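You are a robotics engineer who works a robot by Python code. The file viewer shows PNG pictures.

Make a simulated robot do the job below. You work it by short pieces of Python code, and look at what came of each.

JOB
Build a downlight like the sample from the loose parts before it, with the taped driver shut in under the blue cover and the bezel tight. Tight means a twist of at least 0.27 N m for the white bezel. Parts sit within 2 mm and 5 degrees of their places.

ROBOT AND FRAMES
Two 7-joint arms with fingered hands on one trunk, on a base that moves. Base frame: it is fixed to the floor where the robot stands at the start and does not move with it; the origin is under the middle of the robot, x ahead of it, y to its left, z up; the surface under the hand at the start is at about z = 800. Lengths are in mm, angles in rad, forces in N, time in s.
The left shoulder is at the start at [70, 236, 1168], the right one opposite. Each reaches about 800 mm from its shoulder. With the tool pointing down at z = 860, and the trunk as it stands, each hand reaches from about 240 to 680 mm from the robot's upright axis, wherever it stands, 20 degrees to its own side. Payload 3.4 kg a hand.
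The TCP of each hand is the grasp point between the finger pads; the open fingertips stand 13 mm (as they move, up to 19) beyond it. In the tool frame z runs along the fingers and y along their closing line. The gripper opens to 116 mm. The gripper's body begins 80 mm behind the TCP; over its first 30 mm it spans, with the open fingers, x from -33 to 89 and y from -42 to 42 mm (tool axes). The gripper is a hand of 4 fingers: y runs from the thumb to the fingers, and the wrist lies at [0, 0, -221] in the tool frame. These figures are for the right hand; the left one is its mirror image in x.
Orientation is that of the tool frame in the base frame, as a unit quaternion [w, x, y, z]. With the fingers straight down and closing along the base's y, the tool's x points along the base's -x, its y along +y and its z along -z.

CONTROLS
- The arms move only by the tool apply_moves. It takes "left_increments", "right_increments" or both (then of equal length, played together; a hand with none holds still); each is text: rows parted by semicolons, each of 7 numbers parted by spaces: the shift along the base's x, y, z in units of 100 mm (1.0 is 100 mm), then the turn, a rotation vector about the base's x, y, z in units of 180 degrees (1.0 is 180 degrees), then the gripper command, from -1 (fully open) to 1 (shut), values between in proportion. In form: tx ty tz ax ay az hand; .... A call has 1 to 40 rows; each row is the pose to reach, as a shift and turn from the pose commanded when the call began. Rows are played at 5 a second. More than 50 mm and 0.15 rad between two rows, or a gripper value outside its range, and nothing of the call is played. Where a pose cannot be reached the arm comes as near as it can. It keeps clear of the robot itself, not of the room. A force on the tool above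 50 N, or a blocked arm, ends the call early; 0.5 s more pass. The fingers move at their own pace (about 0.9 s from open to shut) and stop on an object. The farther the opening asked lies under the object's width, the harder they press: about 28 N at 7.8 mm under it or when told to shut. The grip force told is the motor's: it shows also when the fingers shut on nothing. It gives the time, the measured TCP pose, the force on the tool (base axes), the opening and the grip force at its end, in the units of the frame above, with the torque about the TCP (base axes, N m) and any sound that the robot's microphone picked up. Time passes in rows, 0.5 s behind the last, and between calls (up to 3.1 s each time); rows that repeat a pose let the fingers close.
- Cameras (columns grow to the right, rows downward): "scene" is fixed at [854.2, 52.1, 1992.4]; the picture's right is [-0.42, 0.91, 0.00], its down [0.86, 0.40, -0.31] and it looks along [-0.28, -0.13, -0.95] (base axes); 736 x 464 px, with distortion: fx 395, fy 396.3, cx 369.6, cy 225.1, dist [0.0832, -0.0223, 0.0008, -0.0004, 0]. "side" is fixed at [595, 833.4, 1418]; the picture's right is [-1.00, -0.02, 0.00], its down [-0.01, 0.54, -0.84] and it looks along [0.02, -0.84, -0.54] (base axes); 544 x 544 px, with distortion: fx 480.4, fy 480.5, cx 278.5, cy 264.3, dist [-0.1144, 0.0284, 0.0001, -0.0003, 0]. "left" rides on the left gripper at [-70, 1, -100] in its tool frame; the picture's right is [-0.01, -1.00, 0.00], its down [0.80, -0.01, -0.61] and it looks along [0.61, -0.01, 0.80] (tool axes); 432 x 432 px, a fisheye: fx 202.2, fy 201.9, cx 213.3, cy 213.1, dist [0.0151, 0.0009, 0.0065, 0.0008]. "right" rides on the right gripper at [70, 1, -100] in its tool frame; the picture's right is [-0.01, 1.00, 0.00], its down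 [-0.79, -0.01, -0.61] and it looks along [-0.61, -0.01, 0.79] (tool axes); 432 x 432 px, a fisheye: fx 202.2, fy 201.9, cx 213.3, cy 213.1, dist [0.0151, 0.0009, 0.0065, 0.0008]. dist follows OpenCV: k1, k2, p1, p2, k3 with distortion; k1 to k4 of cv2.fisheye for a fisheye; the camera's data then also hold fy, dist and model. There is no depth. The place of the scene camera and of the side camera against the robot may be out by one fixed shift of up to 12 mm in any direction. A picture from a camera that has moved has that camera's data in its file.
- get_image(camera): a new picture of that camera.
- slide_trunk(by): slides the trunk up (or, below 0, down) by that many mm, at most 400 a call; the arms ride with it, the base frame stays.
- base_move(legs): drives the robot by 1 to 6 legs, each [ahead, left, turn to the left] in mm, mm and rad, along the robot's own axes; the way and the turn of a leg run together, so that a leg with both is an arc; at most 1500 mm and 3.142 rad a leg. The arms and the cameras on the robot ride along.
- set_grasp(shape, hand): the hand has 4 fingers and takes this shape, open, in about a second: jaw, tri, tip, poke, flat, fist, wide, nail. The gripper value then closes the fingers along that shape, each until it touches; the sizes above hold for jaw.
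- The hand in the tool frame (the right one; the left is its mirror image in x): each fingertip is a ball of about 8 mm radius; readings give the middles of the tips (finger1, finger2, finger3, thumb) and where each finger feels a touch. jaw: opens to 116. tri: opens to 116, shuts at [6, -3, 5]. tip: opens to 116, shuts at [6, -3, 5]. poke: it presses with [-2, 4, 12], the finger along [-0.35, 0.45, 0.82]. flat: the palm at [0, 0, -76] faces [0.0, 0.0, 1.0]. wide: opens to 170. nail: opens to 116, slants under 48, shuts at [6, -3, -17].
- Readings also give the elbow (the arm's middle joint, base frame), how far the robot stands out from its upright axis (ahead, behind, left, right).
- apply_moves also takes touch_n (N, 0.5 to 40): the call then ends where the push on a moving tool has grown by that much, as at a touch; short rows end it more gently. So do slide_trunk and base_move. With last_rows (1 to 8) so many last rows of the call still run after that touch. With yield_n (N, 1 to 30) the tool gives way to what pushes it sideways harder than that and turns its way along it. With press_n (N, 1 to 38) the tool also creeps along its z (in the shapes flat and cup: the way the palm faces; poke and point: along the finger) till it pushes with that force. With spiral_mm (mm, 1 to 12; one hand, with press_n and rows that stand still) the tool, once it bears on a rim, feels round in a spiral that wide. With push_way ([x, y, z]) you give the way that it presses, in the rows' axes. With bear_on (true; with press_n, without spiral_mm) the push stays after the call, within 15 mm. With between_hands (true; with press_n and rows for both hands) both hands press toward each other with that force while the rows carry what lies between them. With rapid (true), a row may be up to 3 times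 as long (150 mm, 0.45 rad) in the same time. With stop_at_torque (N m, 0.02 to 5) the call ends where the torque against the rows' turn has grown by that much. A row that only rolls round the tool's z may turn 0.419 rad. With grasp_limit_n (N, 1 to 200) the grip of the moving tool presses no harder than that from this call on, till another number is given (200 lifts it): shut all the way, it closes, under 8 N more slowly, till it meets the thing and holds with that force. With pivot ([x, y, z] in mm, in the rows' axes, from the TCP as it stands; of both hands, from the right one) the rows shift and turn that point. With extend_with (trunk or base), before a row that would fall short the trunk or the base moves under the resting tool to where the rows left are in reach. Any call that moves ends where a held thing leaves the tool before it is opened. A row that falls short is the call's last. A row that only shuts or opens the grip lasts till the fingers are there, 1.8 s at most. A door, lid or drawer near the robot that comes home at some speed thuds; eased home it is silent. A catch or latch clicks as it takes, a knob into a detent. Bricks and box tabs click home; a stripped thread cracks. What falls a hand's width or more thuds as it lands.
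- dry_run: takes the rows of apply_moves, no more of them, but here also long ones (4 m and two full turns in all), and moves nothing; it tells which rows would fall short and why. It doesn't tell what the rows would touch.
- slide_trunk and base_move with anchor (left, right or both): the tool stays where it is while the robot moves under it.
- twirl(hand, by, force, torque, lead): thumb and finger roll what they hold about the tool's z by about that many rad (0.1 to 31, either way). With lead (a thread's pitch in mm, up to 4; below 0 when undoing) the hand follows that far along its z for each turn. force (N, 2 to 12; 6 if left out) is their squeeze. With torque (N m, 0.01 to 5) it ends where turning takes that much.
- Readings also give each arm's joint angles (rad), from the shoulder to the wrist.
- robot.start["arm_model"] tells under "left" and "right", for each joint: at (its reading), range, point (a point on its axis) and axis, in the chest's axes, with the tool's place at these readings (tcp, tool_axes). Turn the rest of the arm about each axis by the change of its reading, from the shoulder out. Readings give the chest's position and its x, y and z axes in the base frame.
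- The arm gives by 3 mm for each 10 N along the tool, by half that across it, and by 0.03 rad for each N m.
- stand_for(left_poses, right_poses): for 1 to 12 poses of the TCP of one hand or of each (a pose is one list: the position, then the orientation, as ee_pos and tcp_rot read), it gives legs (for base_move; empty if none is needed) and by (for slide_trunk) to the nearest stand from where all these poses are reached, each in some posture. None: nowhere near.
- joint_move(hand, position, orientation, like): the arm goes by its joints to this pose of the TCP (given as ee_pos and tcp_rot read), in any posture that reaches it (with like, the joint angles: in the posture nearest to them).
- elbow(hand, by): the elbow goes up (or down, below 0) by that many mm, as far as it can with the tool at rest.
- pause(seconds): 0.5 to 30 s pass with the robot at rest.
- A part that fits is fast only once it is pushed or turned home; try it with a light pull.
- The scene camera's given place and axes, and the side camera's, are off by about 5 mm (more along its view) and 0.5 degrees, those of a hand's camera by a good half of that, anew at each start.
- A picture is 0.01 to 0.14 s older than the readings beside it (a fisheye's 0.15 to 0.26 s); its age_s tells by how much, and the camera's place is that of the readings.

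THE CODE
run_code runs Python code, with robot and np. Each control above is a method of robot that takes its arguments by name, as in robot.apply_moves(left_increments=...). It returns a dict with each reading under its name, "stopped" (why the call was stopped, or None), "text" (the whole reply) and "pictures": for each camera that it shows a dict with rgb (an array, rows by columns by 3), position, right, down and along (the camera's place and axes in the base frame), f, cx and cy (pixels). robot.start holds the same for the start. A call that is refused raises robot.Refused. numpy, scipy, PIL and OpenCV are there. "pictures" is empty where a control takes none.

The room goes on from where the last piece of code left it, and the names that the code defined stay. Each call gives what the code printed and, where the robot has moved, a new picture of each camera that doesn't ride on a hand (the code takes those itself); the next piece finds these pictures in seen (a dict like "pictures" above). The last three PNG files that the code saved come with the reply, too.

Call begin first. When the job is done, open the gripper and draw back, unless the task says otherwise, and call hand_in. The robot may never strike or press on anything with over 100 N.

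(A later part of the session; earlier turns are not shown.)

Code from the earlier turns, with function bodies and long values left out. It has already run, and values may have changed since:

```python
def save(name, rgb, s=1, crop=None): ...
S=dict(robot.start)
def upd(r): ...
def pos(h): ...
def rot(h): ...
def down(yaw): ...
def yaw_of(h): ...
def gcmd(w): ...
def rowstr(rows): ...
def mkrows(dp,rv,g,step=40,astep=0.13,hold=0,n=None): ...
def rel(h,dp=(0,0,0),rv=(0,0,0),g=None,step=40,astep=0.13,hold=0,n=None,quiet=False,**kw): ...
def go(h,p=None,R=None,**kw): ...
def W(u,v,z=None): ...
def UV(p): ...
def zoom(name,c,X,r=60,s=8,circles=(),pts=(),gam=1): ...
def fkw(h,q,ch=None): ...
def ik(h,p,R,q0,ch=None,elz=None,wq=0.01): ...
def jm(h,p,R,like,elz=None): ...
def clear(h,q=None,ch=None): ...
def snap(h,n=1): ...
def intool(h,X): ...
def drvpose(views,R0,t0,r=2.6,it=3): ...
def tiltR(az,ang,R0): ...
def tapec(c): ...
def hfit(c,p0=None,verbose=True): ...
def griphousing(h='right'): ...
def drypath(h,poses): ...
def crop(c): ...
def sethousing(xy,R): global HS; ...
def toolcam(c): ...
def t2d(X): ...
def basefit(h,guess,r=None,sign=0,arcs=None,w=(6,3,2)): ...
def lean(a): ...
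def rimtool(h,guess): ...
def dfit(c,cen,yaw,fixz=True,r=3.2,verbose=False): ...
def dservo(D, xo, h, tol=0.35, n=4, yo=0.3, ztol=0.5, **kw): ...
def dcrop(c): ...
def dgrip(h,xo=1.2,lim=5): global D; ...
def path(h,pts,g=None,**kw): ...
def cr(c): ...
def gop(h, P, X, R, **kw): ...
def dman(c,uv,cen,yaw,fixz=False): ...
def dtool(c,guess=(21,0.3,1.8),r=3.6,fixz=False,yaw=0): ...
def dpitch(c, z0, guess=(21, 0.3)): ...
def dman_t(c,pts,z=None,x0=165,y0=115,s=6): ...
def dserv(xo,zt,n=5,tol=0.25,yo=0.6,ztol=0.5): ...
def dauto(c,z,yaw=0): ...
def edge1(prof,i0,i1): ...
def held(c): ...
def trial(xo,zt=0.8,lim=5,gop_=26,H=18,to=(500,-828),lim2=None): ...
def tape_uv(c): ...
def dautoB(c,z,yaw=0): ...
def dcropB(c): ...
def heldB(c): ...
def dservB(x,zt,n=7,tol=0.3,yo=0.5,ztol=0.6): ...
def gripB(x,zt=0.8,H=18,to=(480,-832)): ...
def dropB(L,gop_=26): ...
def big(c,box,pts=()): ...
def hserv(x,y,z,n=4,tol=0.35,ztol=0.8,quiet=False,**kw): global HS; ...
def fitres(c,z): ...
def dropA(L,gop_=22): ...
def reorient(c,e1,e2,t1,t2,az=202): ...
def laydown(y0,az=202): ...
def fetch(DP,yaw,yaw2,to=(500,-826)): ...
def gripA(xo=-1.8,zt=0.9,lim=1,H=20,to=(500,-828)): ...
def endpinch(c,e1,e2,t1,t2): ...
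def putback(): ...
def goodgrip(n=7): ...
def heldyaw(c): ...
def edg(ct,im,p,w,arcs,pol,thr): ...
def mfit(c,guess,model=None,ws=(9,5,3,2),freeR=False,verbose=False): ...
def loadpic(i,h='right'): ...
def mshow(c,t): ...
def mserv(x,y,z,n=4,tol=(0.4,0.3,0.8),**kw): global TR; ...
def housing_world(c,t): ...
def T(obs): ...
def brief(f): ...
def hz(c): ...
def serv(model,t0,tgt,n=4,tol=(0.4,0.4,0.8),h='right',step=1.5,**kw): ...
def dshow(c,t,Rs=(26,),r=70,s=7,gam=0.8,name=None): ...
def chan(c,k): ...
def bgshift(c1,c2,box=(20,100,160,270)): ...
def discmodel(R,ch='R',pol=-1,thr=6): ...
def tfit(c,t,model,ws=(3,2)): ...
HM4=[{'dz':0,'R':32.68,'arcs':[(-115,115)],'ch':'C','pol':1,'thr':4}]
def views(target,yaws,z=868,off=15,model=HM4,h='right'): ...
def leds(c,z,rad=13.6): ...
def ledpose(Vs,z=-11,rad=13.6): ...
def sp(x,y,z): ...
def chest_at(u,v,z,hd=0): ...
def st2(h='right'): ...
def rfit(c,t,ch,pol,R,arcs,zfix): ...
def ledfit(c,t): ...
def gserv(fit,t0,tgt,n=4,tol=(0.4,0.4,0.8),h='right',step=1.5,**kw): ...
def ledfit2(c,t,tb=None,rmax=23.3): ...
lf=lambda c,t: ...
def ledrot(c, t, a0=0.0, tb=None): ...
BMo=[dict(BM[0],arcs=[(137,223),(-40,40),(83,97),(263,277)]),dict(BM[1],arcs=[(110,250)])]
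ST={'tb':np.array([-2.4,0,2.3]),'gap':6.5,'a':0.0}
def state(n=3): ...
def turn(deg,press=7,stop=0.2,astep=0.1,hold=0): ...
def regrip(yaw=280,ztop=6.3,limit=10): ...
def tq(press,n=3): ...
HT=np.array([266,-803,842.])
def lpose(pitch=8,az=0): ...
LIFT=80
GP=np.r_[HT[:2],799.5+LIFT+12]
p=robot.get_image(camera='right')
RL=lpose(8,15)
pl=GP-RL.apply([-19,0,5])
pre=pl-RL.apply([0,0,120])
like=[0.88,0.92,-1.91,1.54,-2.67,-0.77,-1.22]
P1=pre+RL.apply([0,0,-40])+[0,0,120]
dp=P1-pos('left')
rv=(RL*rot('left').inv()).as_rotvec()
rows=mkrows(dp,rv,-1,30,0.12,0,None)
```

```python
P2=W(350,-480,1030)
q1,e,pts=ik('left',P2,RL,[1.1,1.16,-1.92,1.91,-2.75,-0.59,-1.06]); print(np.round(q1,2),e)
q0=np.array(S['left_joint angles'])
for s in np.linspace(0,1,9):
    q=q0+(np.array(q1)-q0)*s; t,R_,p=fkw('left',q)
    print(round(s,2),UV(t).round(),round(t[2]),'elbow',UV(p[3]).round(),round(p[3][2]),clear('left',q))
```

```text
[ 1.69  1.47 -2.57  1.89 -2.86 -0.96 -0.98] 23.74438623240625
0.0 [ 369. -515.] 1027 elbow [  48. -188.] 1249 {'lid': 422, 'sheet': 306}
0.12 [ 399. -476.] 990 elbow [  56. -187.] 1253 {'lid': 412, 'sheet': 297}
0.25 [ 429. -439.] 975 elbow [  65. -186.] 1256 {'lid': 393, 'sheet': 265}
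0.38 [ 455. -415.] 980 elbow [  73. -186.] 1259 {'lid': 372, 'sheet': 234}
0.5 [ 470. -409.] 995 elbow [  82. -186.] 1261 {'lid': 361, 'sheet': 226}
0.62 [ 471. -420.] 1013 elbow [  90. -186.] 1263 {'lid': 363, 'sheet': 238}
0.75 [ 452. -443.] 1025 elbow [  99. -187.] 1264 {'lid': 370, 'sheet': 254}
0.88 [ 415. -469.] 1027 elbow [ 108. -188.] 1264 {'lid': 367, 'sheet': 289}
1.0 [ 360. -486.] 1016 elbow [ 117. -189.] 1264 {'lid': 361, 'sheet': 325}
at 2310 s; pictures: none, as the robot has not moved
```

```python
for P2 in (W(385,-560,1000),W(385,-569,1015),W(395,-590,1000),W(400,-540,1000),W(420,-520,1000)):
    q1,e,pts=ik('left',P2,RL,[1.1,1.16,-1.92,1.91,-2.75,-0.59,-1.06]); print(UV(P2),np.round(q1,2),round(e,1))
    out=[]
    for s in np.linspace(0,1,7):
        q=q0+(np.array(q1)-q0)*s; t,R_,p=fkw('left',q)
        out.append((*UV(t).round().astype(int).tolist(),round(t[2]),clear('left',q)['sheet']))
    print('   ',out)
print([j['range'] for j in robot.start['arm_model']['left']['joints']] if 'joints' in robot.start['arm_model']['left'] else robot.start['arm_model']['left'].keys())
```

```text
[ 385. -560.] [ 1.15  1.31 -1.97  1.93 -2.86 -0.71 -0.96] 0.0
    [(369, -515, 1027, 306), (402, -471, 983, 297), (438, -443, 973, 260), (464, -444, 984, 247), (468, -475, 1000, 242), (441, -520, 1008, 247), (385, -560, 1000, 259)]
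[ 385. -569.] [ 1.2   1.33 -1.99  1.99 -2.86 -0.66 -0.94] 0.0
    [(369, -515, 1027, 306), (401, -475, 986, 296), (435, -450, 978, 269), (461, -454, 991, 253), (465, -484, 1009, 241), (439, -529, 1020, 247), (385, -569, 1015, 262)]
[ 395. -590.] [ 1.14  1.23 -1.95  1.93 -2.8  -0.63 -1.  ] 0.0
    [(369, -515, 1027, 306), (400, -476, 984, 294), (435, -454, 971, 268), (462, -461, 979, 254), (469, -495, 993, 241), (446, -544, 1003, 226), (395, -590, 1000, 238)]
[ 400. -540.] [ 1.23  1.3  -2.03  1.85 -2.86 -0.78 -0.93] 0.0
    [(369, -515, 1027, 306), (408, -465, 982, 297), (448, -431, 974, 246), (478, -429, 988, 230), (483, -457, 1006, 227), (457, -501, 1012, 247), (400, -540, 1000, 259)]
[ 420. -520.] [ 1.28  1.27 -2.07  1.75 -2.86 -0.86 -0.88] 0.0
    [(369, -515, 1027, 306), (415, -458, 981, 289), (461, -418, 975, 230), (494, -412, 992, 209), (502, -439, 1012, 209), (476, -482, 1017, 229), (420, -520, 1000, 258)]
dict_keys(['at', 'range', 'point', 'axis', 'slides', 'tcp', 'tool_axes'])
at 2310 s; pictures: none, as the robot has not moved
```

```python
r=jm('left',W(385,-569,1015),RL,[1.2,1.33,-1.99,1.99,-2.86,-0.66,-0.94]); st2('left')
rows=mkrows(pre-pos('left'),(RL*rot('left').inv()).as_rotvec(),-1,20,0.1,0,None)
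print(robot.dry_run(left_increments=rowstr(rows))['text'])
```

```text
plan [ 1.2   1.33 -1.99  1.99 -2.86 -0.66 -0.94] 0.0 elbow [ 152.05 -200.38] 1239.066948849839
left pos [ 257.3 -637.8 1016.3] ypr [-89.45  -2.95 -82.18] F [0.2, -0.4, -0.7] T [0.04, -0.02, -0.02] w 115.2 gf 0.0 stop None
[1.251, 1.335, -2.04, 2.004, -2.84, -0.66, -0.958] [ 150.01 -199.28] 1241.0
   TCP [ 385. -570.] 1016.3 elbow [ 150. -199.] 1241.0 {'lid': 399, 'sheet': 265} [ 1.25  1.34 -2.04  2.   -2.84 -0.66 -0.96] chest 1281.3
every row is in reach
left fingertips at the last pose, as now bent (base frame): [[326.0, -680.0, 907.0], [326.0, -675.0, 869.0], [194.0, -681.0, 869.0], [194.0, -686.0, 907.0]]
at 2312 s; pictures: scene, side
```

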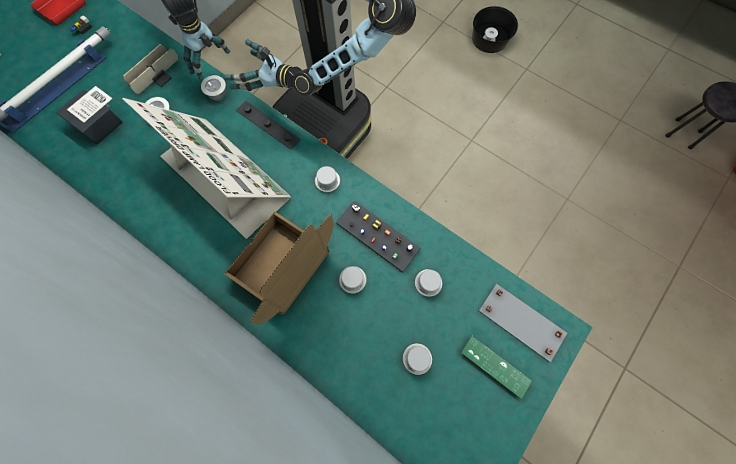

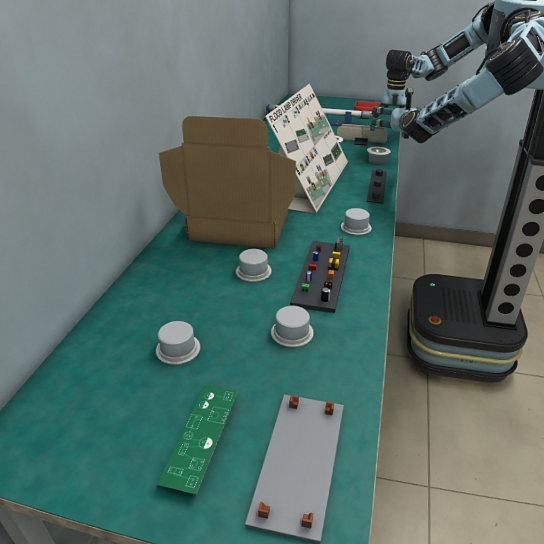

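```python
go('left',pre-RL.apply([0,0,15]),RL,step=20,astep=0.1,hold=2); st2('left')
c=snap('left',3); save('l.png',c['rgb'],2)
t0=intool('right',HT); print(t0)
p=pos('right')+rot('right').apply(t0-np.array([-1.9,0.2,45]))
go('right',p,down(77.9),step=15,hold=3,g=gcmd(92))
c,t=serv(BMo[:1],intool('right',HT),(-1.9,0.2,22),n=4,tol=(0.6,0.6,1.0),touch_n=2)
save('r.png',c['rgb'],2); print(S['right_gripper_width'])
```

```text
left pos [ 260.8 -661.1  890.7] ypr [-89.67  -2.96 -81.73] F [0.3, 0.3, 0.0] T [-0.03, -0.04, 0.02] w 115.2 gf 0.0 stop None
   TCP [ 394. -592.] 890.7 elbow [ 211. -255.] 1167.7 {'lid': 407, 'sheet': 193} [ 0.95  0.96 -2.    1.55 -2.62 -0.81 -1.26] chest 1282.8
[ -3.11 -32.88  85.75]
right pos [ 265.4 -805.4  888.3] ypr [77.82 -0.14 -0.18] F [-0.1, -0.1, -0.2] T [0.01, 0.0, -0.01] w 92.7 gf 0.0 stop None
  in tool [-4.15 -0.27 45.13] z 888.3 [(0.0, 0.08, 76)]
  in tool [-1.16 -1.06 21.96] z 864.6 [(-0.0, 0.11, 76)]
  in tool [-2.53  1.1  21.66] z 864.2 [(0.0, 0.07, 76)]
  in tool [-1.81  0.71 22.11] z 865.1 [(0.0, 0.08, 76)]
92.6
at 2320 s; pictures: scene, side, l.png, r.png
```

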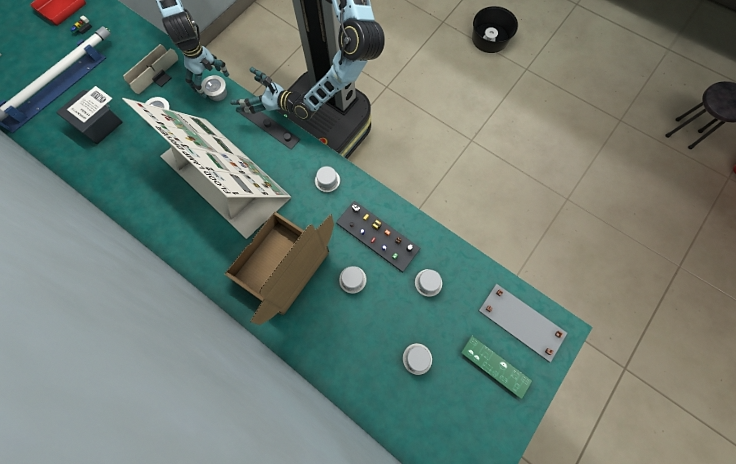

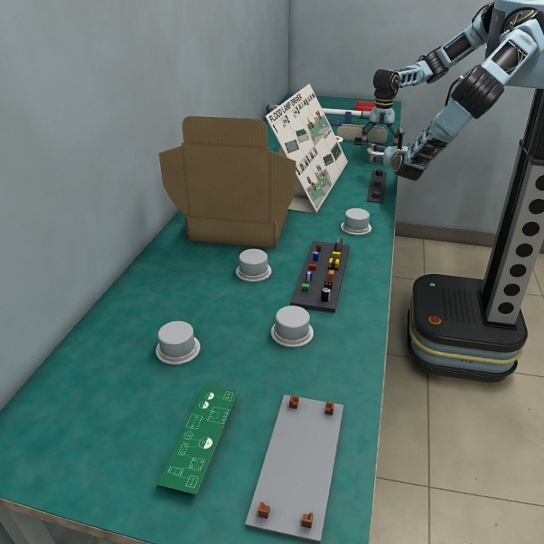

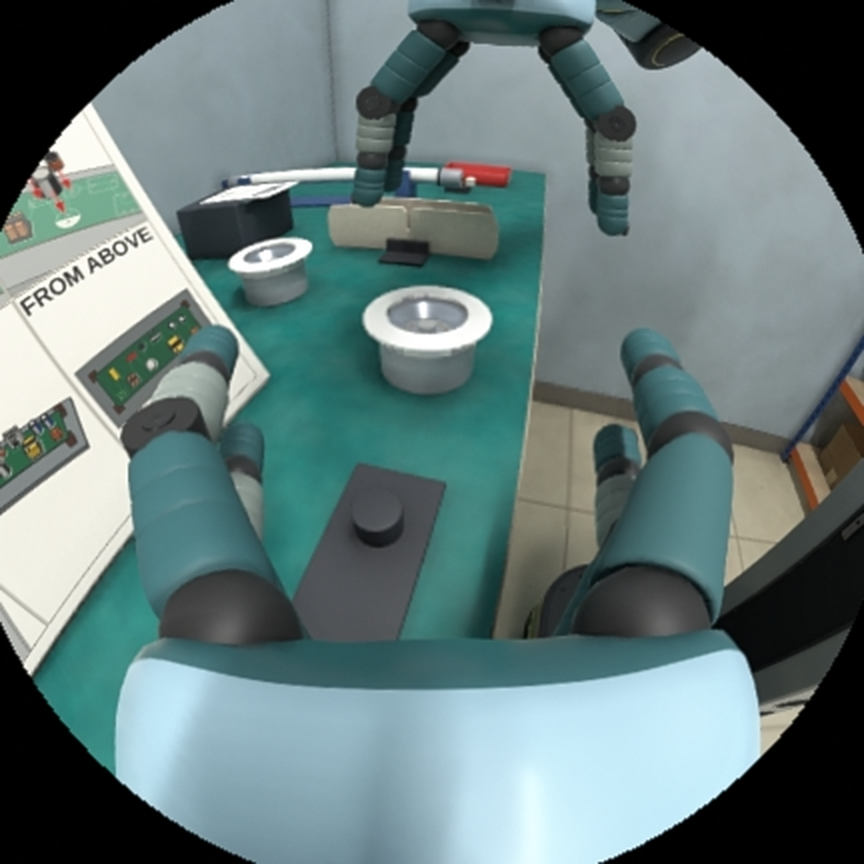

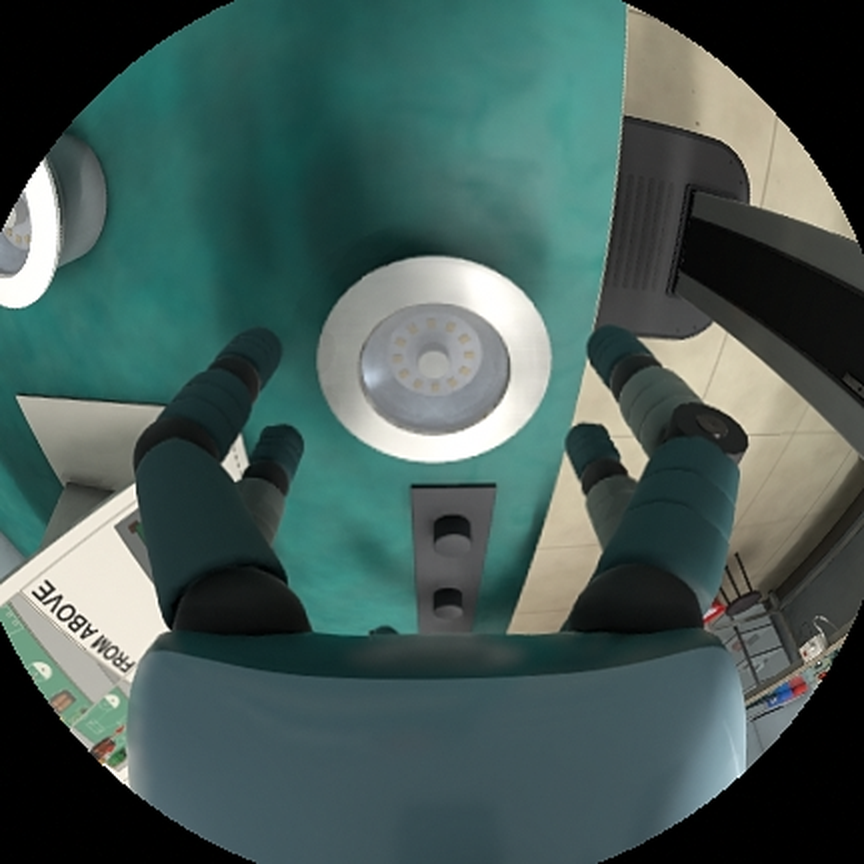

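```python
c,t=serv(BMo[:1],t,(-1.9,0.2,3.8),n=5,tol=(0.6,0.6,0.6),touch_n=2); ST['tb']=t
rel('right',g=1,hold=6,grasp_limit_n=8,quiet=True); print(S['right_touch'])
c=state()
print(S['right_wrist_torque'])
save('r.png',c['rgb'],2)
```

```text
in tool [-1.83  0.7  22.14] z 865.1 [(-0.0, 0.07, 76)]
  in tool [-1.53  0.46  3.57] z 847.9 [(-0.0, 0.07, 76)]
[[18.0, 35.8, 3.2], [-16.2, 35.5, 2.6], [-17.2, -37.1, 3.4], [17.3, -36.7, 3.4]]
  yaw 77.8 z 847.4 | bezel [-2.  -0.3  2.5] tilt [0.1 0.2] | rim [-1.8 -0.1  4.8] gap 2.3 housing turn -26.5 0.08 | F [-0.8, -0.2, -0.4] Tz 0.0 w 66.8
[0.03, -0.02, 0.0]
at 2325 s; pictures: scene, side, r.png
```

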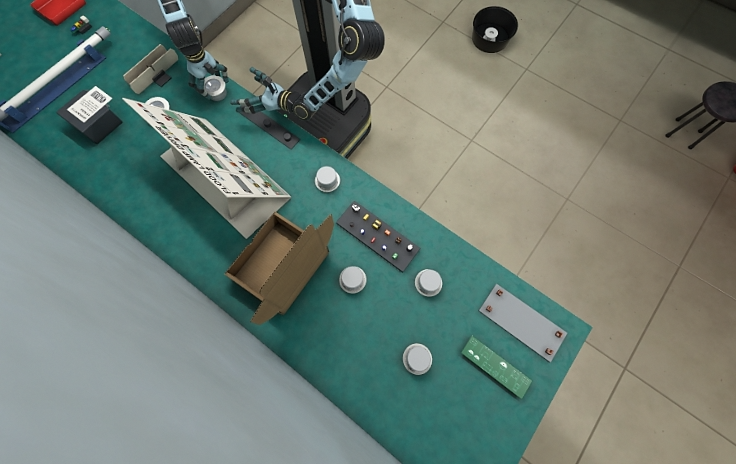

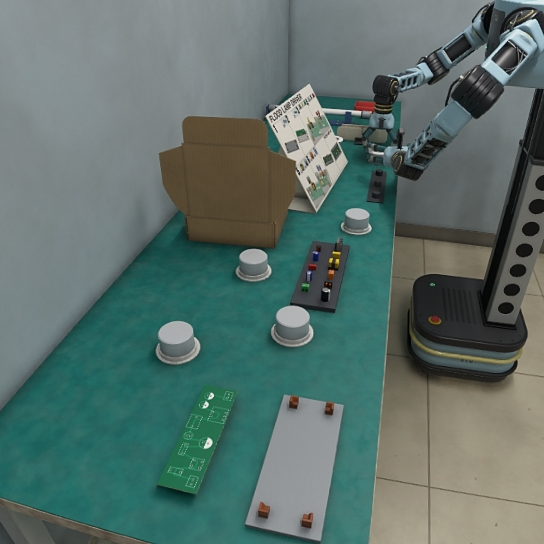

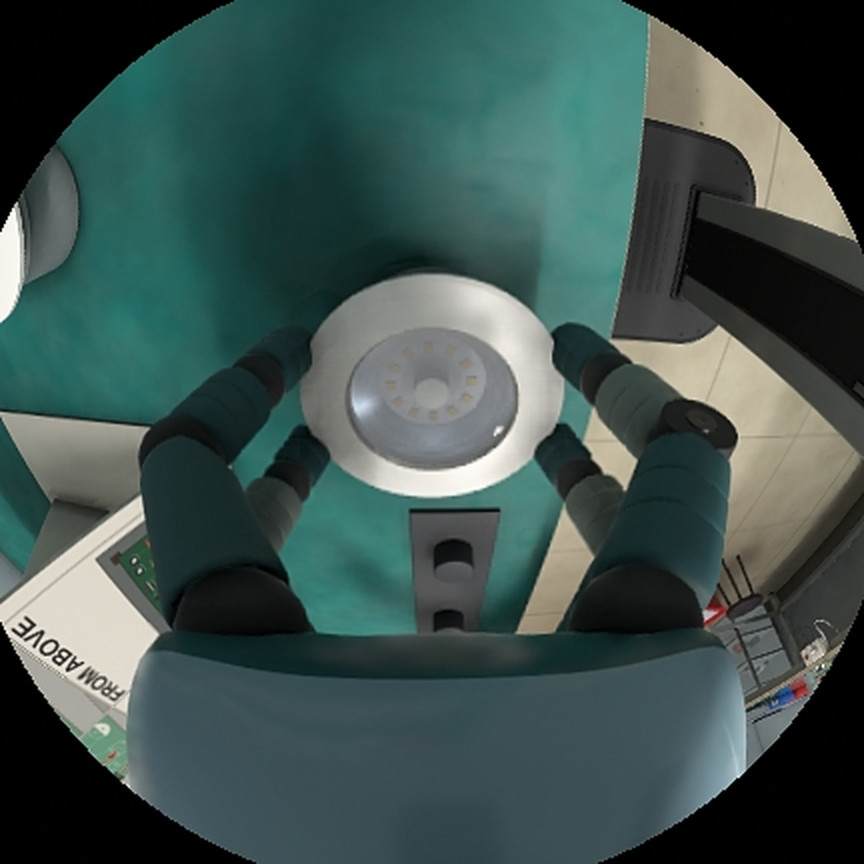

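```python
ZG=pos('right')[2]
rel('right',dp=(0,0,8),step=2,hold=3); c=state(2)
upd(robot.pause(seconds=3)); c=state(2); print(S['right_touch'])
l=snap('left',2); save('l.png',l['rgb'],4,(130,100,300,240))
```

```text
right pos [ 267.5 -803.2  855.4] ypr [77.82 -0.23 -0.11] F [-0.4, -0.7, -2.6] T [0.01, -0.03, -0.01] w 66.8 gf 8.2 stop None
  yaw 77.8 z 855.4 | bezel [-1.9 -0.3  2.5] tilt [0.2 0.1] | rim [-1.8 -0.1  4.7] gap 2.3 housing turn -26.5 0.07 | F [-0.4, -0.7, -2.6] Tz -0.01 w 66.8
  yaw 77.8 z 855.3 | bezel [-1.9 -0.3  2.4] tilt [0.2 0.1] | rim [-1.8 -0.1  4.8] gap 2.3 housing turn -26.6 0.08 | F [0.1, 0.3, -1.3] Tz -0.03 w 66.8
[[16.6, 36.7, 3.3], [-16.0, 36.4, 2.8], [-17.0, -37.0, 3.3], [16.9, -37.0, 3.1]]
at 2329 s; pictures: scene, side, l.png
```

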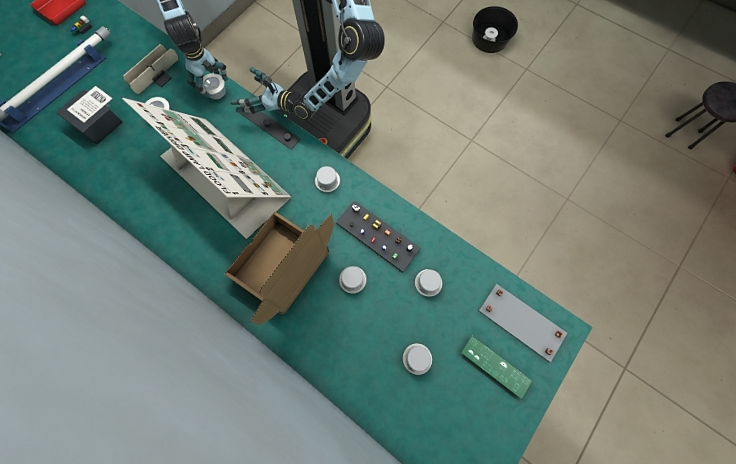

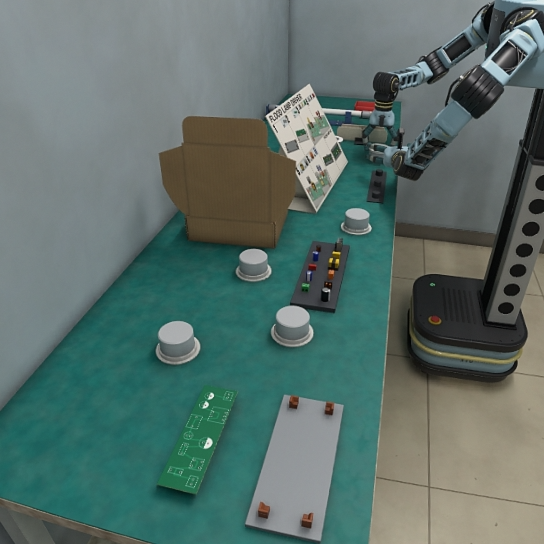

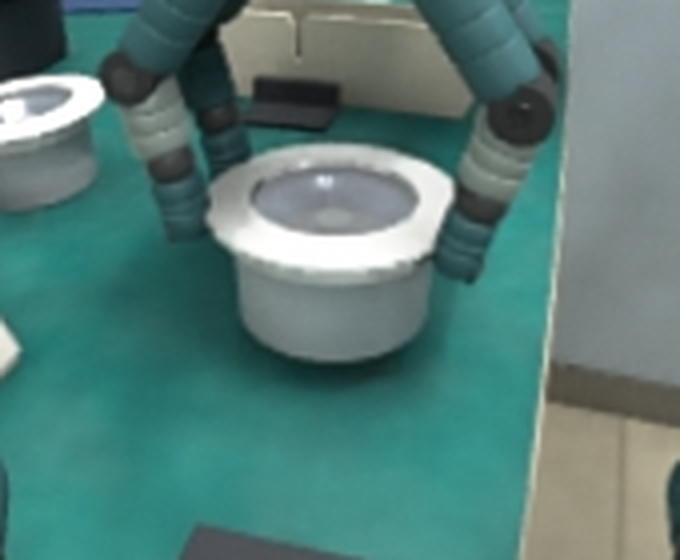

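```python
rel('right',dp=(0,0,ZG+80-pos('right')[2]),step=6,hold=3); c=state(2)
GP=np.r_[pos('right')[:2],799.5+12+pos('right')[2]-ZG]; pl=GP-RL.apply([-19,0,5])
go('left',pl-RL.apply([0,0,55]),RL,step=12,hold=3,g=gcmd(95),touch_n=3); st2('left')
l=snap('left',3)
print(BMo, HM4)
print(intool('left',GP))
save('l.png',l['rgb'],2)
```

```text
right pos [ 267.6 -802.4  926.4] ypr [77.82 -0.23 -0.11] F [0.5, 0.8, -1.6] T [-0.02, -0.01, 0.01] w 66.5 gf 8.2 stop None
  yaw 77.8 z 926.4 | bezel [-2.  -0.3  2.3] tilt [ 0.1 -0.3] | rim [-2.  -0.1  5. ] gap 2.7 housing turn -26.4 0.08 | F [0.5, 0.8, -1.6] Tz 0.01 w 66.5
left pos [ 263.  -741.7  878.7] ypr [-89.67  -2.96 -81.73] F [0.0, 0.2, 0.4] T [-0.02, 0.02, -0.03] w 94.4 gf 0.0 stop None
   TCP [ 413. -670.] 878.7 elbow [ 235. -294.] 1139.7 {'lid': 428, 'sheet': 147} [ 0.9   0.75 -1.92  1.48 -2.54 -0.68 -1.3 ] chest 1282.8
[{'dz': 0, 'R': 41.75, 'arcs': [(137, 223), (-40, 40), (83, 97), (263, 277)], 'ch': 'R', 'pol': -1, 'thr': 6}, {'dz': 0, 'R': 26.05, 'arcs': [(110, 250)], 'ch': 'R', 'pol': 1, 'thr': 6}] [{'dz': 0, 'R': 32.68, 'arcs': [(-115, 115)], 'ch': 'C', 'pol': 1, 'thr': 4}]
[-20.42   1.46  58.53]
at 2337 s; pictures: scene, side, l.png
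```

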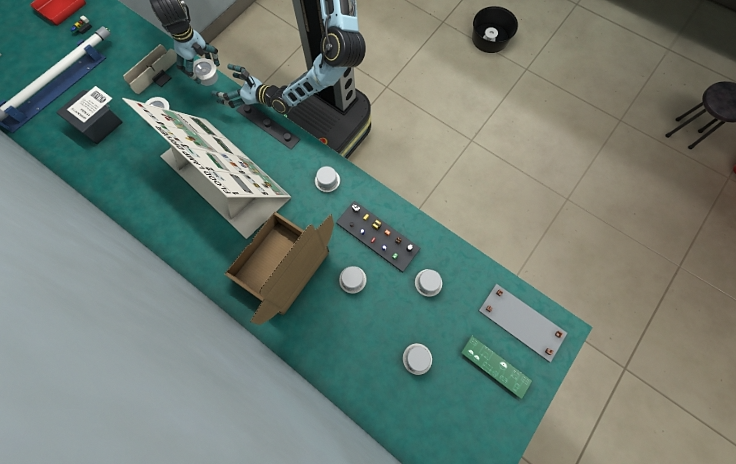

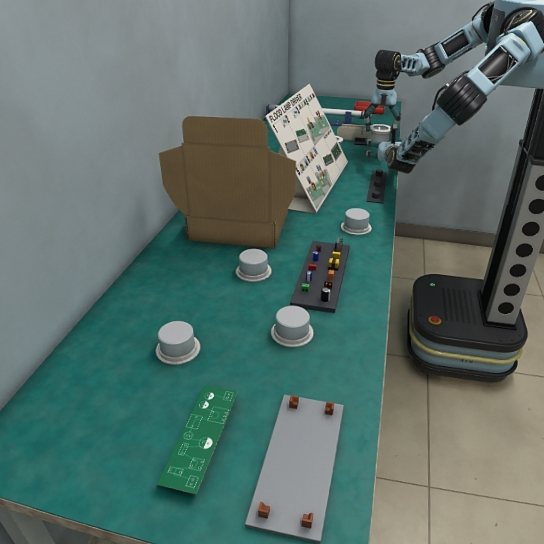

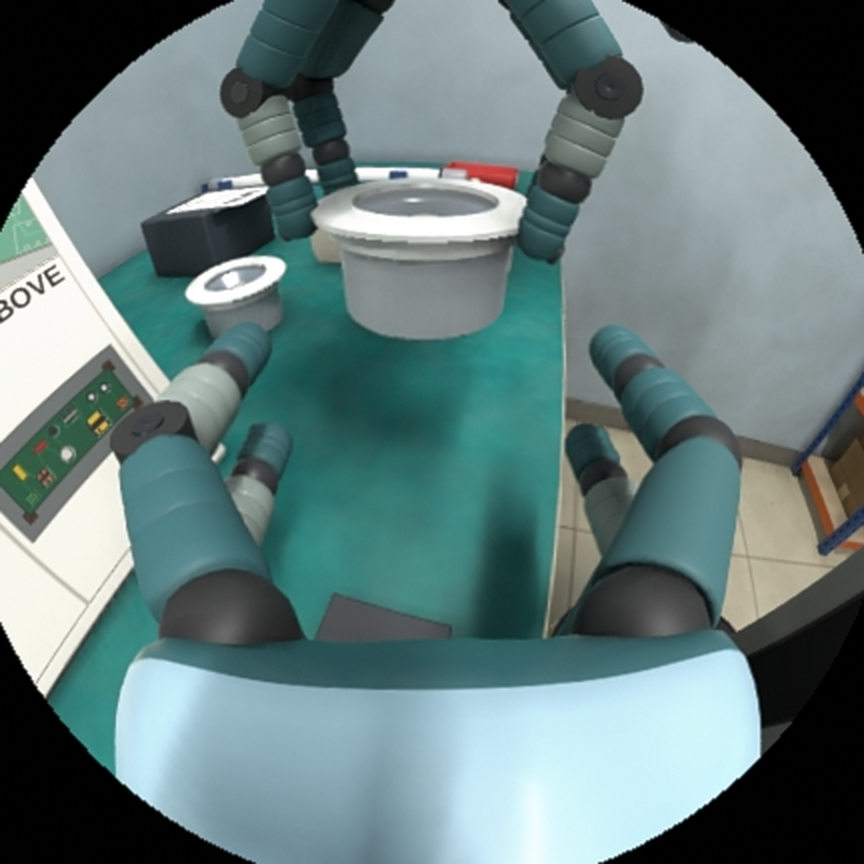

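```python
go('left',pl,RL,step=6,hold=3,touch_n=2); print(intool('left',GP), S['right_wrist_force'])
l=snap('left',3)
zb=GP[2]-12
zoom('l.png',l,GP+[0,0,8],r=120,s=4,circles=[np.r_[GP[:2],zb,32.5],np.r_[GP[:2],zb+40,41.75],np.r_[GP[:2],zb+12,32.5]])
c=snap('right',2); save('r.png',c['rgb'],2)
```

```text
left pos [ 266.2 -793.4  872. ] ypr [-89.35  -2.83 -82.41] F [0.5, 0.1, 0.1] T [-0.05, 0.01, 0.01] w 94.4 gf 0.1 stop None
[-19.54   0.86   6.54] [0.5, -0.2, -1.9]
l.png origin 93 35 scale 4
at 2341 s; pictures: scene, side, l.png, r.png
```

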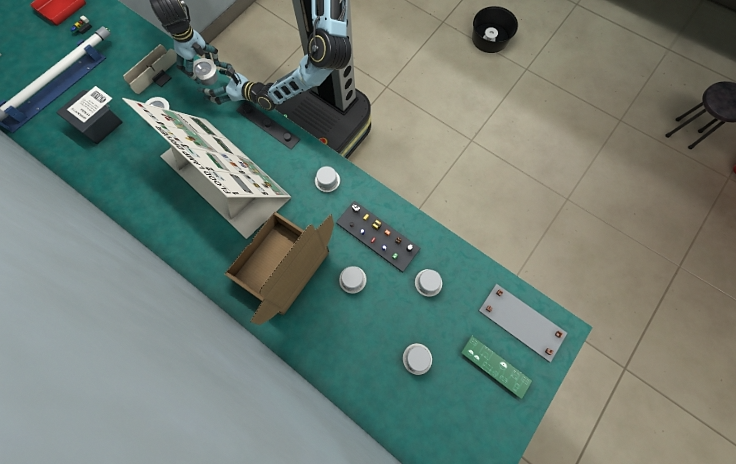

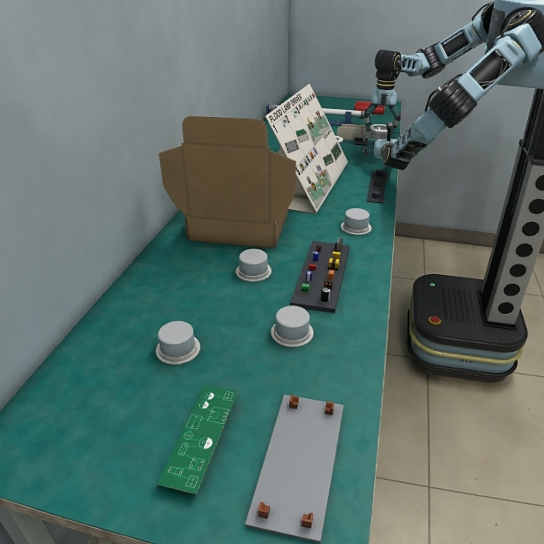

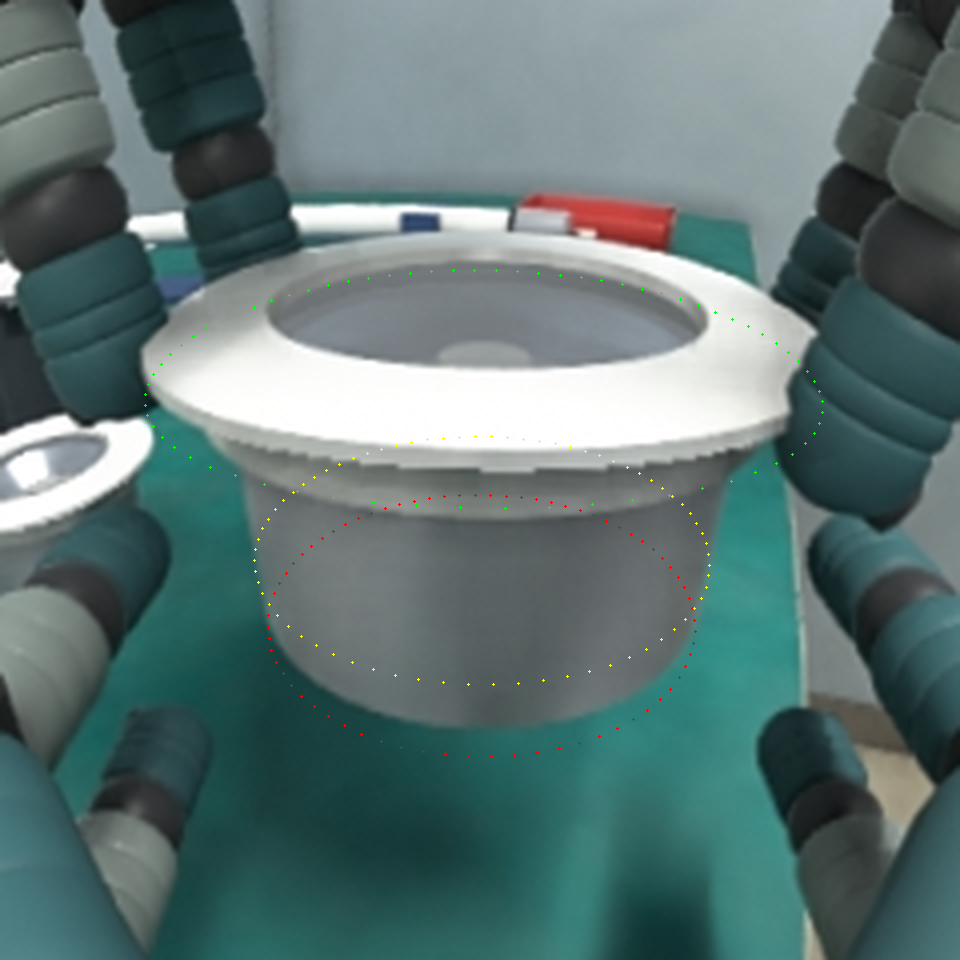

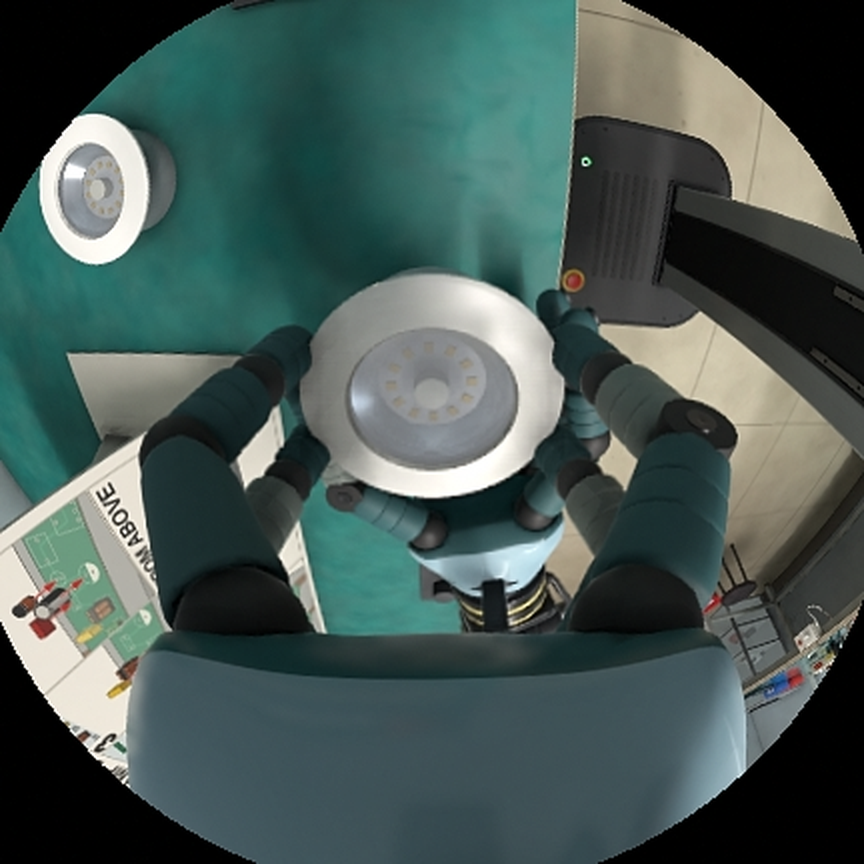

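```python
rel('left',dp=np.array([0,0,4.])+RL.apply([0,0,2.5]),step=2,hold=3,touch_n=2)
rel('left',g=gcmd(74),hold=3,quiet=True)
rel('left',g=1,hold=6,grasp_limit_n=5)
upd(robot.pause(seconds=1))
for h in ('left','right'): print(h,S[h+'_touch'],S[h+'_wrist_force'],S[h+'_wrist_torque'],S[h+'_gripper_width'])
c=state(2)
l=snap('left',3); save('l.png',l['rgb'],3,(60,30,370,340))
```

```text
left pos [ 267.3 -798.   875.6] ypr [-89.35  -2.83 -82.41] F [0.4, 1.1, 0.3] T [0.01, 0.01, -0.04] w 94.4 gf 0.1 stop None
left pos [ 267.3 -798.   875.6] ypr [-89.35  -2.83 -82.41] F [-0.6, 0.3, -0.1] T [0.02, 0.02, 0.02] w 40.3 gf 1.3 stop None
left [[-18.1, 31.9, 3.1], None, None, [-19.8, -30.8, 5.5]] [0.6, 0.0, -0.1] [0.03, -0.02, -0.03] 37.8
right [[16.7, 36.9, 3.2], [-16.1, 35.7, 2.4], [-16.7, -37.4, 3.9], [16.5, -37.1, 2.9]] [-0.4, 0.2, -2.7] [0.01, 0.05, 0.04] 66.7
  yaw 77.8 z 926.3 | bezel [-1.9 -0.3  2.1] tilt [ 0.3 -0.2] | rim [-1.8 -0.1  4.5] gap 2.4 housing turn -26.4 0.05 | F [-0.4, 0.2, -2.7] Tz 0.04 w 66.7
at 2348 s; pictures: scene, side, l.png
```

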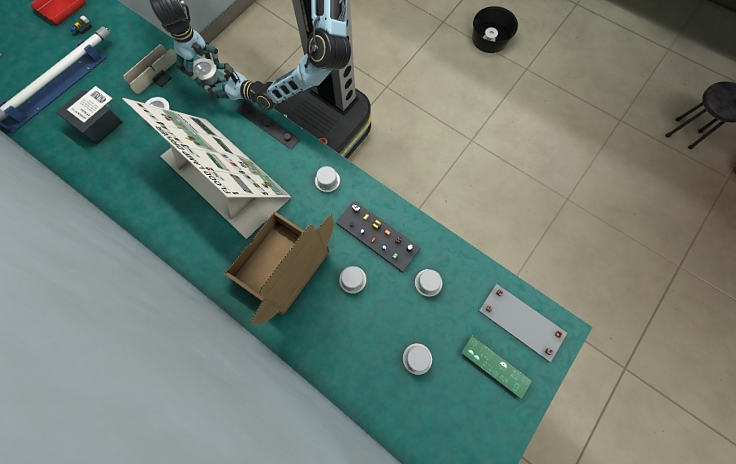

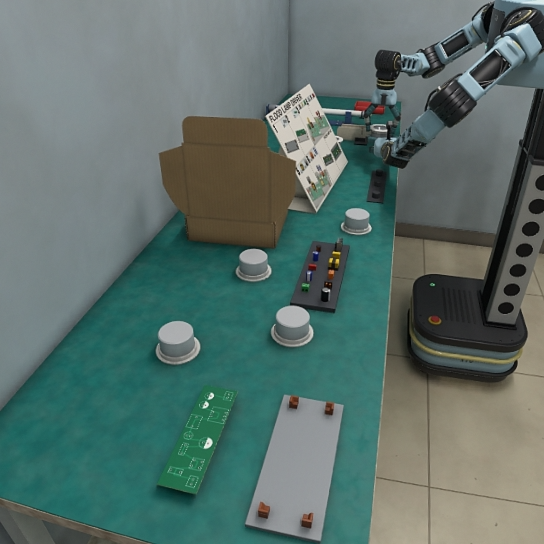

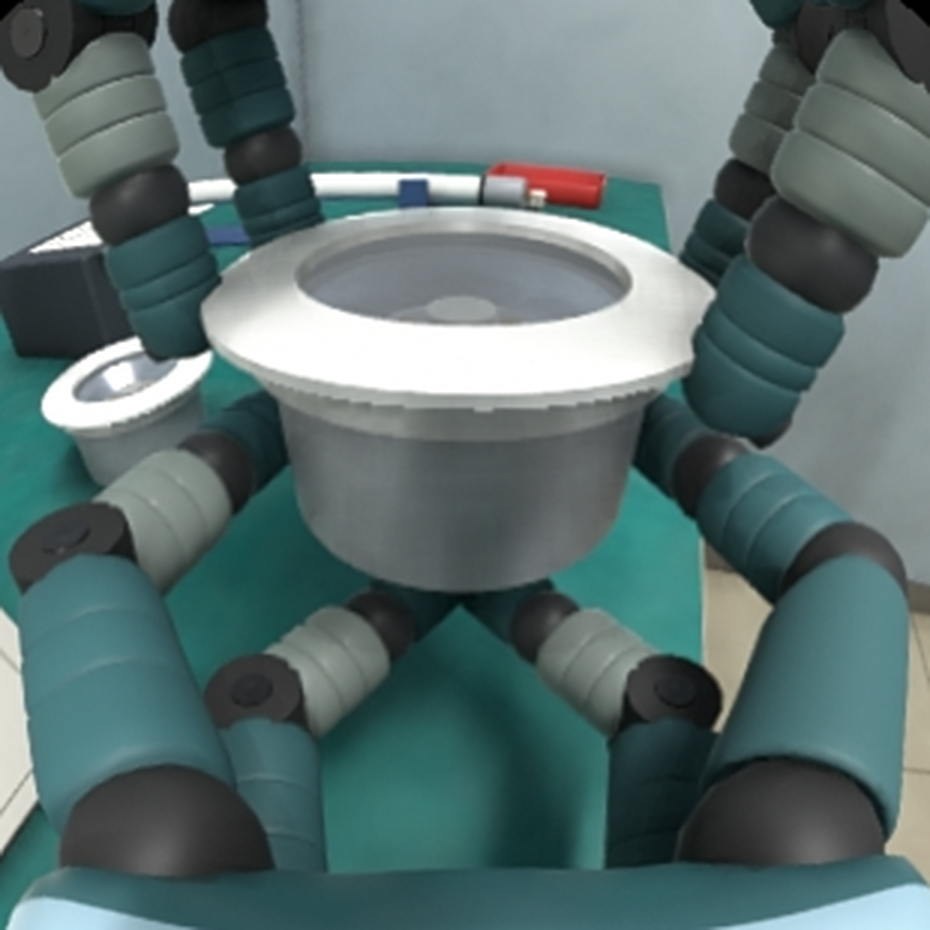

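```python
rel('left',g=1,hold=4,grasp_limit_n=18)
rel('right',g=1,hold=3,grasp_limit_n=14)
upd(robot.pause(seconds=1))
for h in ('left','right'): print(h,S[h+'_touch'],S[h+'_wrist_force'],S[h+'_wrist_torque'],S[h+'_gripper_width'],S.get(h+'_grip_force'))
c=state(2)
def tw(deg):
    r=rel('right',rv=(0,0,-np.radians(deg)),astep=0.02,hold=0,quiet=True,stop_at_torque=0.3)
    ex=[l for l in r['text'].split('\n') if not l.startswith(('left_','right_','clock','chest','trunk','robot x','stands','right joints','left joints'))]
    print('yaw %.2f'%yaw_of('right')[0],'R',S['right_wrist_force'],S['right_wrist_torque'],'L',S['left_wrist_force'],S['left_wrist_torque'],r['stopped'],ex)
    return abs(S['right_wrist_torque'][2])
for i in range(4):
    if tw(0.8)>0.27: break
c=state(2)
```

```text
left pos [ 267.1 -798.2  875.6] ypr [-89.42  -2.66 -82.47] F [-0.9, -0.8, -0.6] T [0.03, -0.04, -0.02] w 36.2 gf 18.4 stop None
right pos [ 268.  -802.7  925.9] ypr [77.91 -0.16 -0.02] F [0.9, 0.4, -2.8] T [-0.03, -0.01, 0.04] w 65.4 gf 14.1 stop None
left [[-17.7, 33.3, 3.1], None, None, [-18.9, -30.1, 4.8]] [-0.3, -0.6, 1.6] [0.01, -0.02, -0.01] 36.2 None
right [[16.8, 35.9, 2.1], [-17.1, 35.4, 2.1], [-17.9, -37.5, 2.5], [17.0, -36.5, 1.6]] [0.0, 0.3, -2.9] [0.0, -0.02, 0.02] 65.4 None
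  yaw 77.9 z 925.9 | bezel [-1.9 -0.4  0.9] tilt [ 0.6 -0.6] | rim [-1.9 -0.2  3.4] gap 2.5 housing turn -26.2 0.05 | F [0.0, 0.3, -2.9] Tz 0.02 w 65.4
yaw 77.18 R [0.2, 0.4, -3.1] [0.0, -0.01, 0.11] L [-0.9, -0.1, 2.2] [-0.03, 0.0, -0.12] None ['stops so far: 1']
yaw 76.44 R [-0.6, 0.1, -3.6] [-0.01, 0.0, 0.14] L [-0.1, 0.1, 1.5] [-0.02, 0.0, -0.16] None ['stops so far: 1']
yaw 75.78 R [-0.2, -0.3, -3.7] [0.02, -0.04, 0.26] L [0.5, -0.8, 3.0] [-0.01, -0.01, -0.25] None ['stops so far: 1']
yaw 75.37 R [-0.2, -0.2, -2.3] [0.01, -0.06, 0.31] L [-0.2, 0.1, 0.6] [0.01, 0.02, -0.25] None ['stops so far: 1']
  yaw 75.4 z 925.1 | bezel [-2.  -0.4  1.1] tilt [ 0.5 -0.2] | rim [-1.8 -0.1  3.5] gap 2.4 housing turn -27.7 0.08 | F [-0.2, -0.2, -2.3] Tz 0.31 w 65.4
at 2356 s; pictures: scene, side
```

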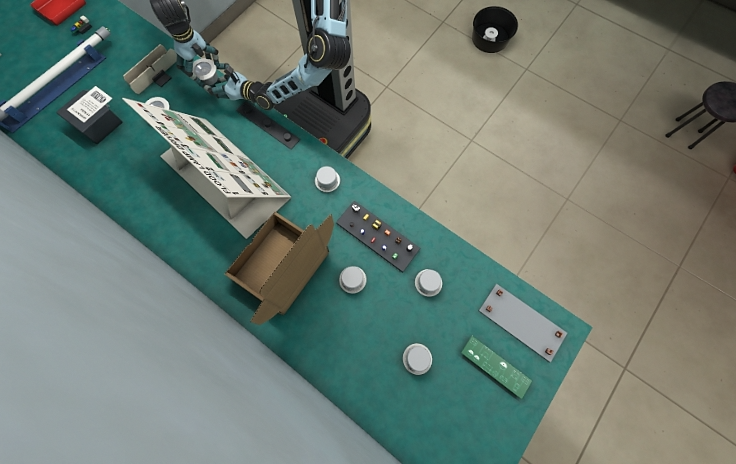

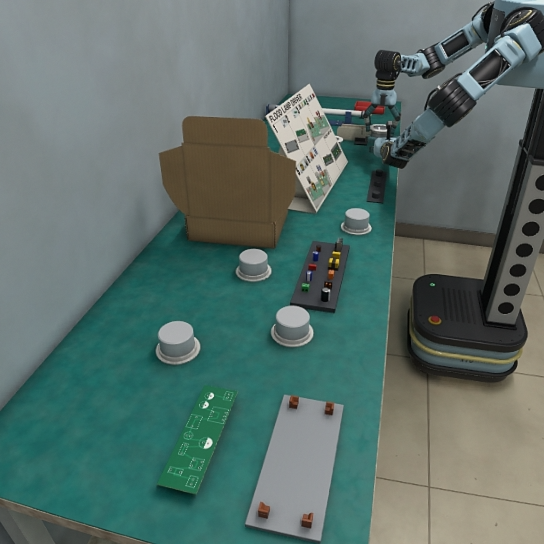

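```python
for i in range(4):
    tw(0.7); m=(abs(S['right_wrist_torque'][2])+abs(S['left_wrist_torque'][2]))/2; print('  mean',round(m,3))
    if m>0.335: break
r=upd(robot.pause(seconds=1)); print(S['right_wrist_torque'],S['left_wrist_torque'])
c=state(2)
```

```text
yaw 74.56 R [-0.2, 0.2, -2.7] [-0.03, -0.04, 0.38] L [0.0, 0.3, 1.5] [0.0, 0.01, -0.35] None ['stops so far: 1']
  mean 0.365
[0.0, 0.01, 0.37] [-0.01, 0.04, -0.38]
  yaw 74.6 z 925.5 | bezel [-1.9 -0.3  0.9] tilt [ 0.8 -0.4] | rim [-1.7 -0.1  3.3] gap 2.4 housing turn -28.3 0.06 | F [-0.8, 0.1, -3.1] Tz 0.37 w 65.4
at 2358 s; pictures: scene, side
```

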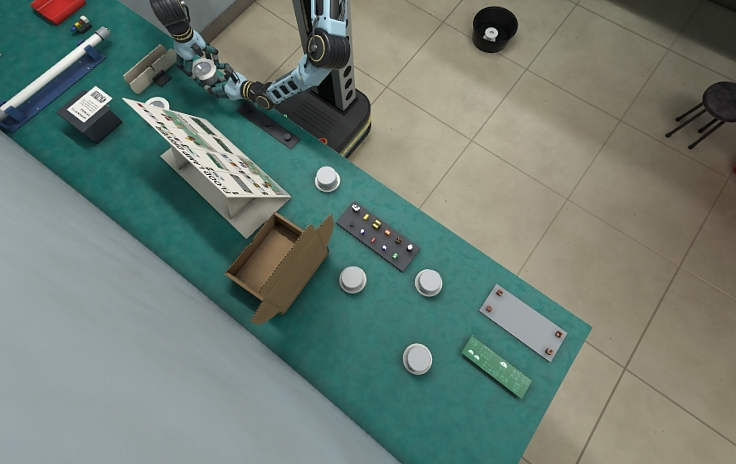

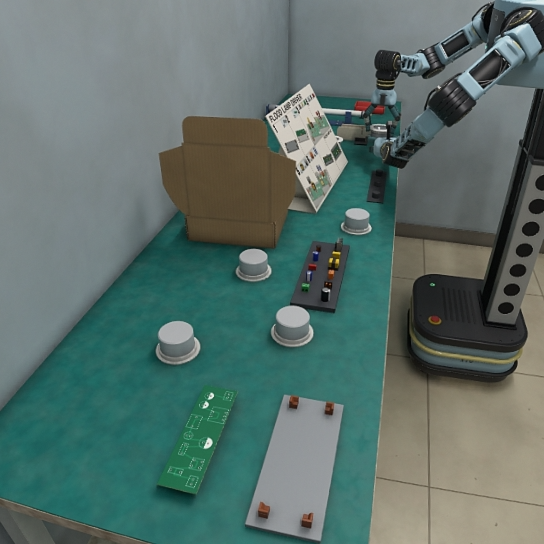

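```python
rel('right',rv=(0,0,np.radians(2.2)),astep=0.015,hold=2); print(S['left_wrist_torque'])
rel('left',g=1,hold=2,grasp_limit_n=5,quiet=True)
rel('left',g=gcmd(96),hold=6); print(S['left_touch'])
rel('right',g=1,hold=2,grasp_limit_n=10,quiet=True)
c=state(2); print(S['right_touch'])
rel('left',dp=RL.apply([0,0,-130]),step=10,hold=2); st2('left')
c=state(2)
l=snap('left',2); save('l.png',l['rgb'],2)
```

```text
right pos [ 266.8 -803.1  925.6] ypr [76.35  0.02 -0.16] F [2.9, -0.3, -2.2] T [-0.01, -0.06, 0.14] w 65.4 gf 13.5 stop None
[-0.02, -0.08, -0.15]
left pos [ 266.6 -797.9  876.1] ypr [-89.32  -2.42 -82.36] F [-0.7, 0.2, 0.1] T [0.01, 0.0, 0.0] w 97.3 gf 0.0 stop None
[[-18.1, 31.7, 3.1], None, None, [-18.8, -31.3, 6.1]]
  yaw 76.1 z 925.6 | bezel [-1.6 -0.5  0.6] tilt [ 1.  -0.6] | rim [-1.7 -0.3  3.1] gap 2.6 housing turn -28.2 0.05 | F [-0.1, 0.2, -2.1] Tz 0.0 w 66.3
[[17.0, 35.5, 2.3], [-17.4, 36.2, 0.6], [-16.7, -36.4, 2.3], [17.1, -37.5, 2.1]]
left pos [ 259.3 -667.8  893.6] ypr [-89.32  -2.54 -82.47] F [0.0, 0.7, 0.3] T [0.03, -0.01, 0.01] w 97.3 gf 0.0 stop None
   TCP [ 394. -599.] 893.6 elbow [ 207. -254.] 1168.3 {'lid': 409, 'sheet': 191} [ 0.94  0.95 -1.99  1.56 -2.63 -0.8  -1.25] chest 1283.0
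  yaw 76.1 z 925.6 | bezel [-1.6 -0.7  0.4] tilt [ 0.9 -0.9] | rim [-1.6 -0.3  2.7] gap 2.3 housing turn -28.1 0.07 | F [-0.8, 0.5, -0.3] Tz 0.02 w 67.1
at 2369 s; pictures: scene, side, l.png
```

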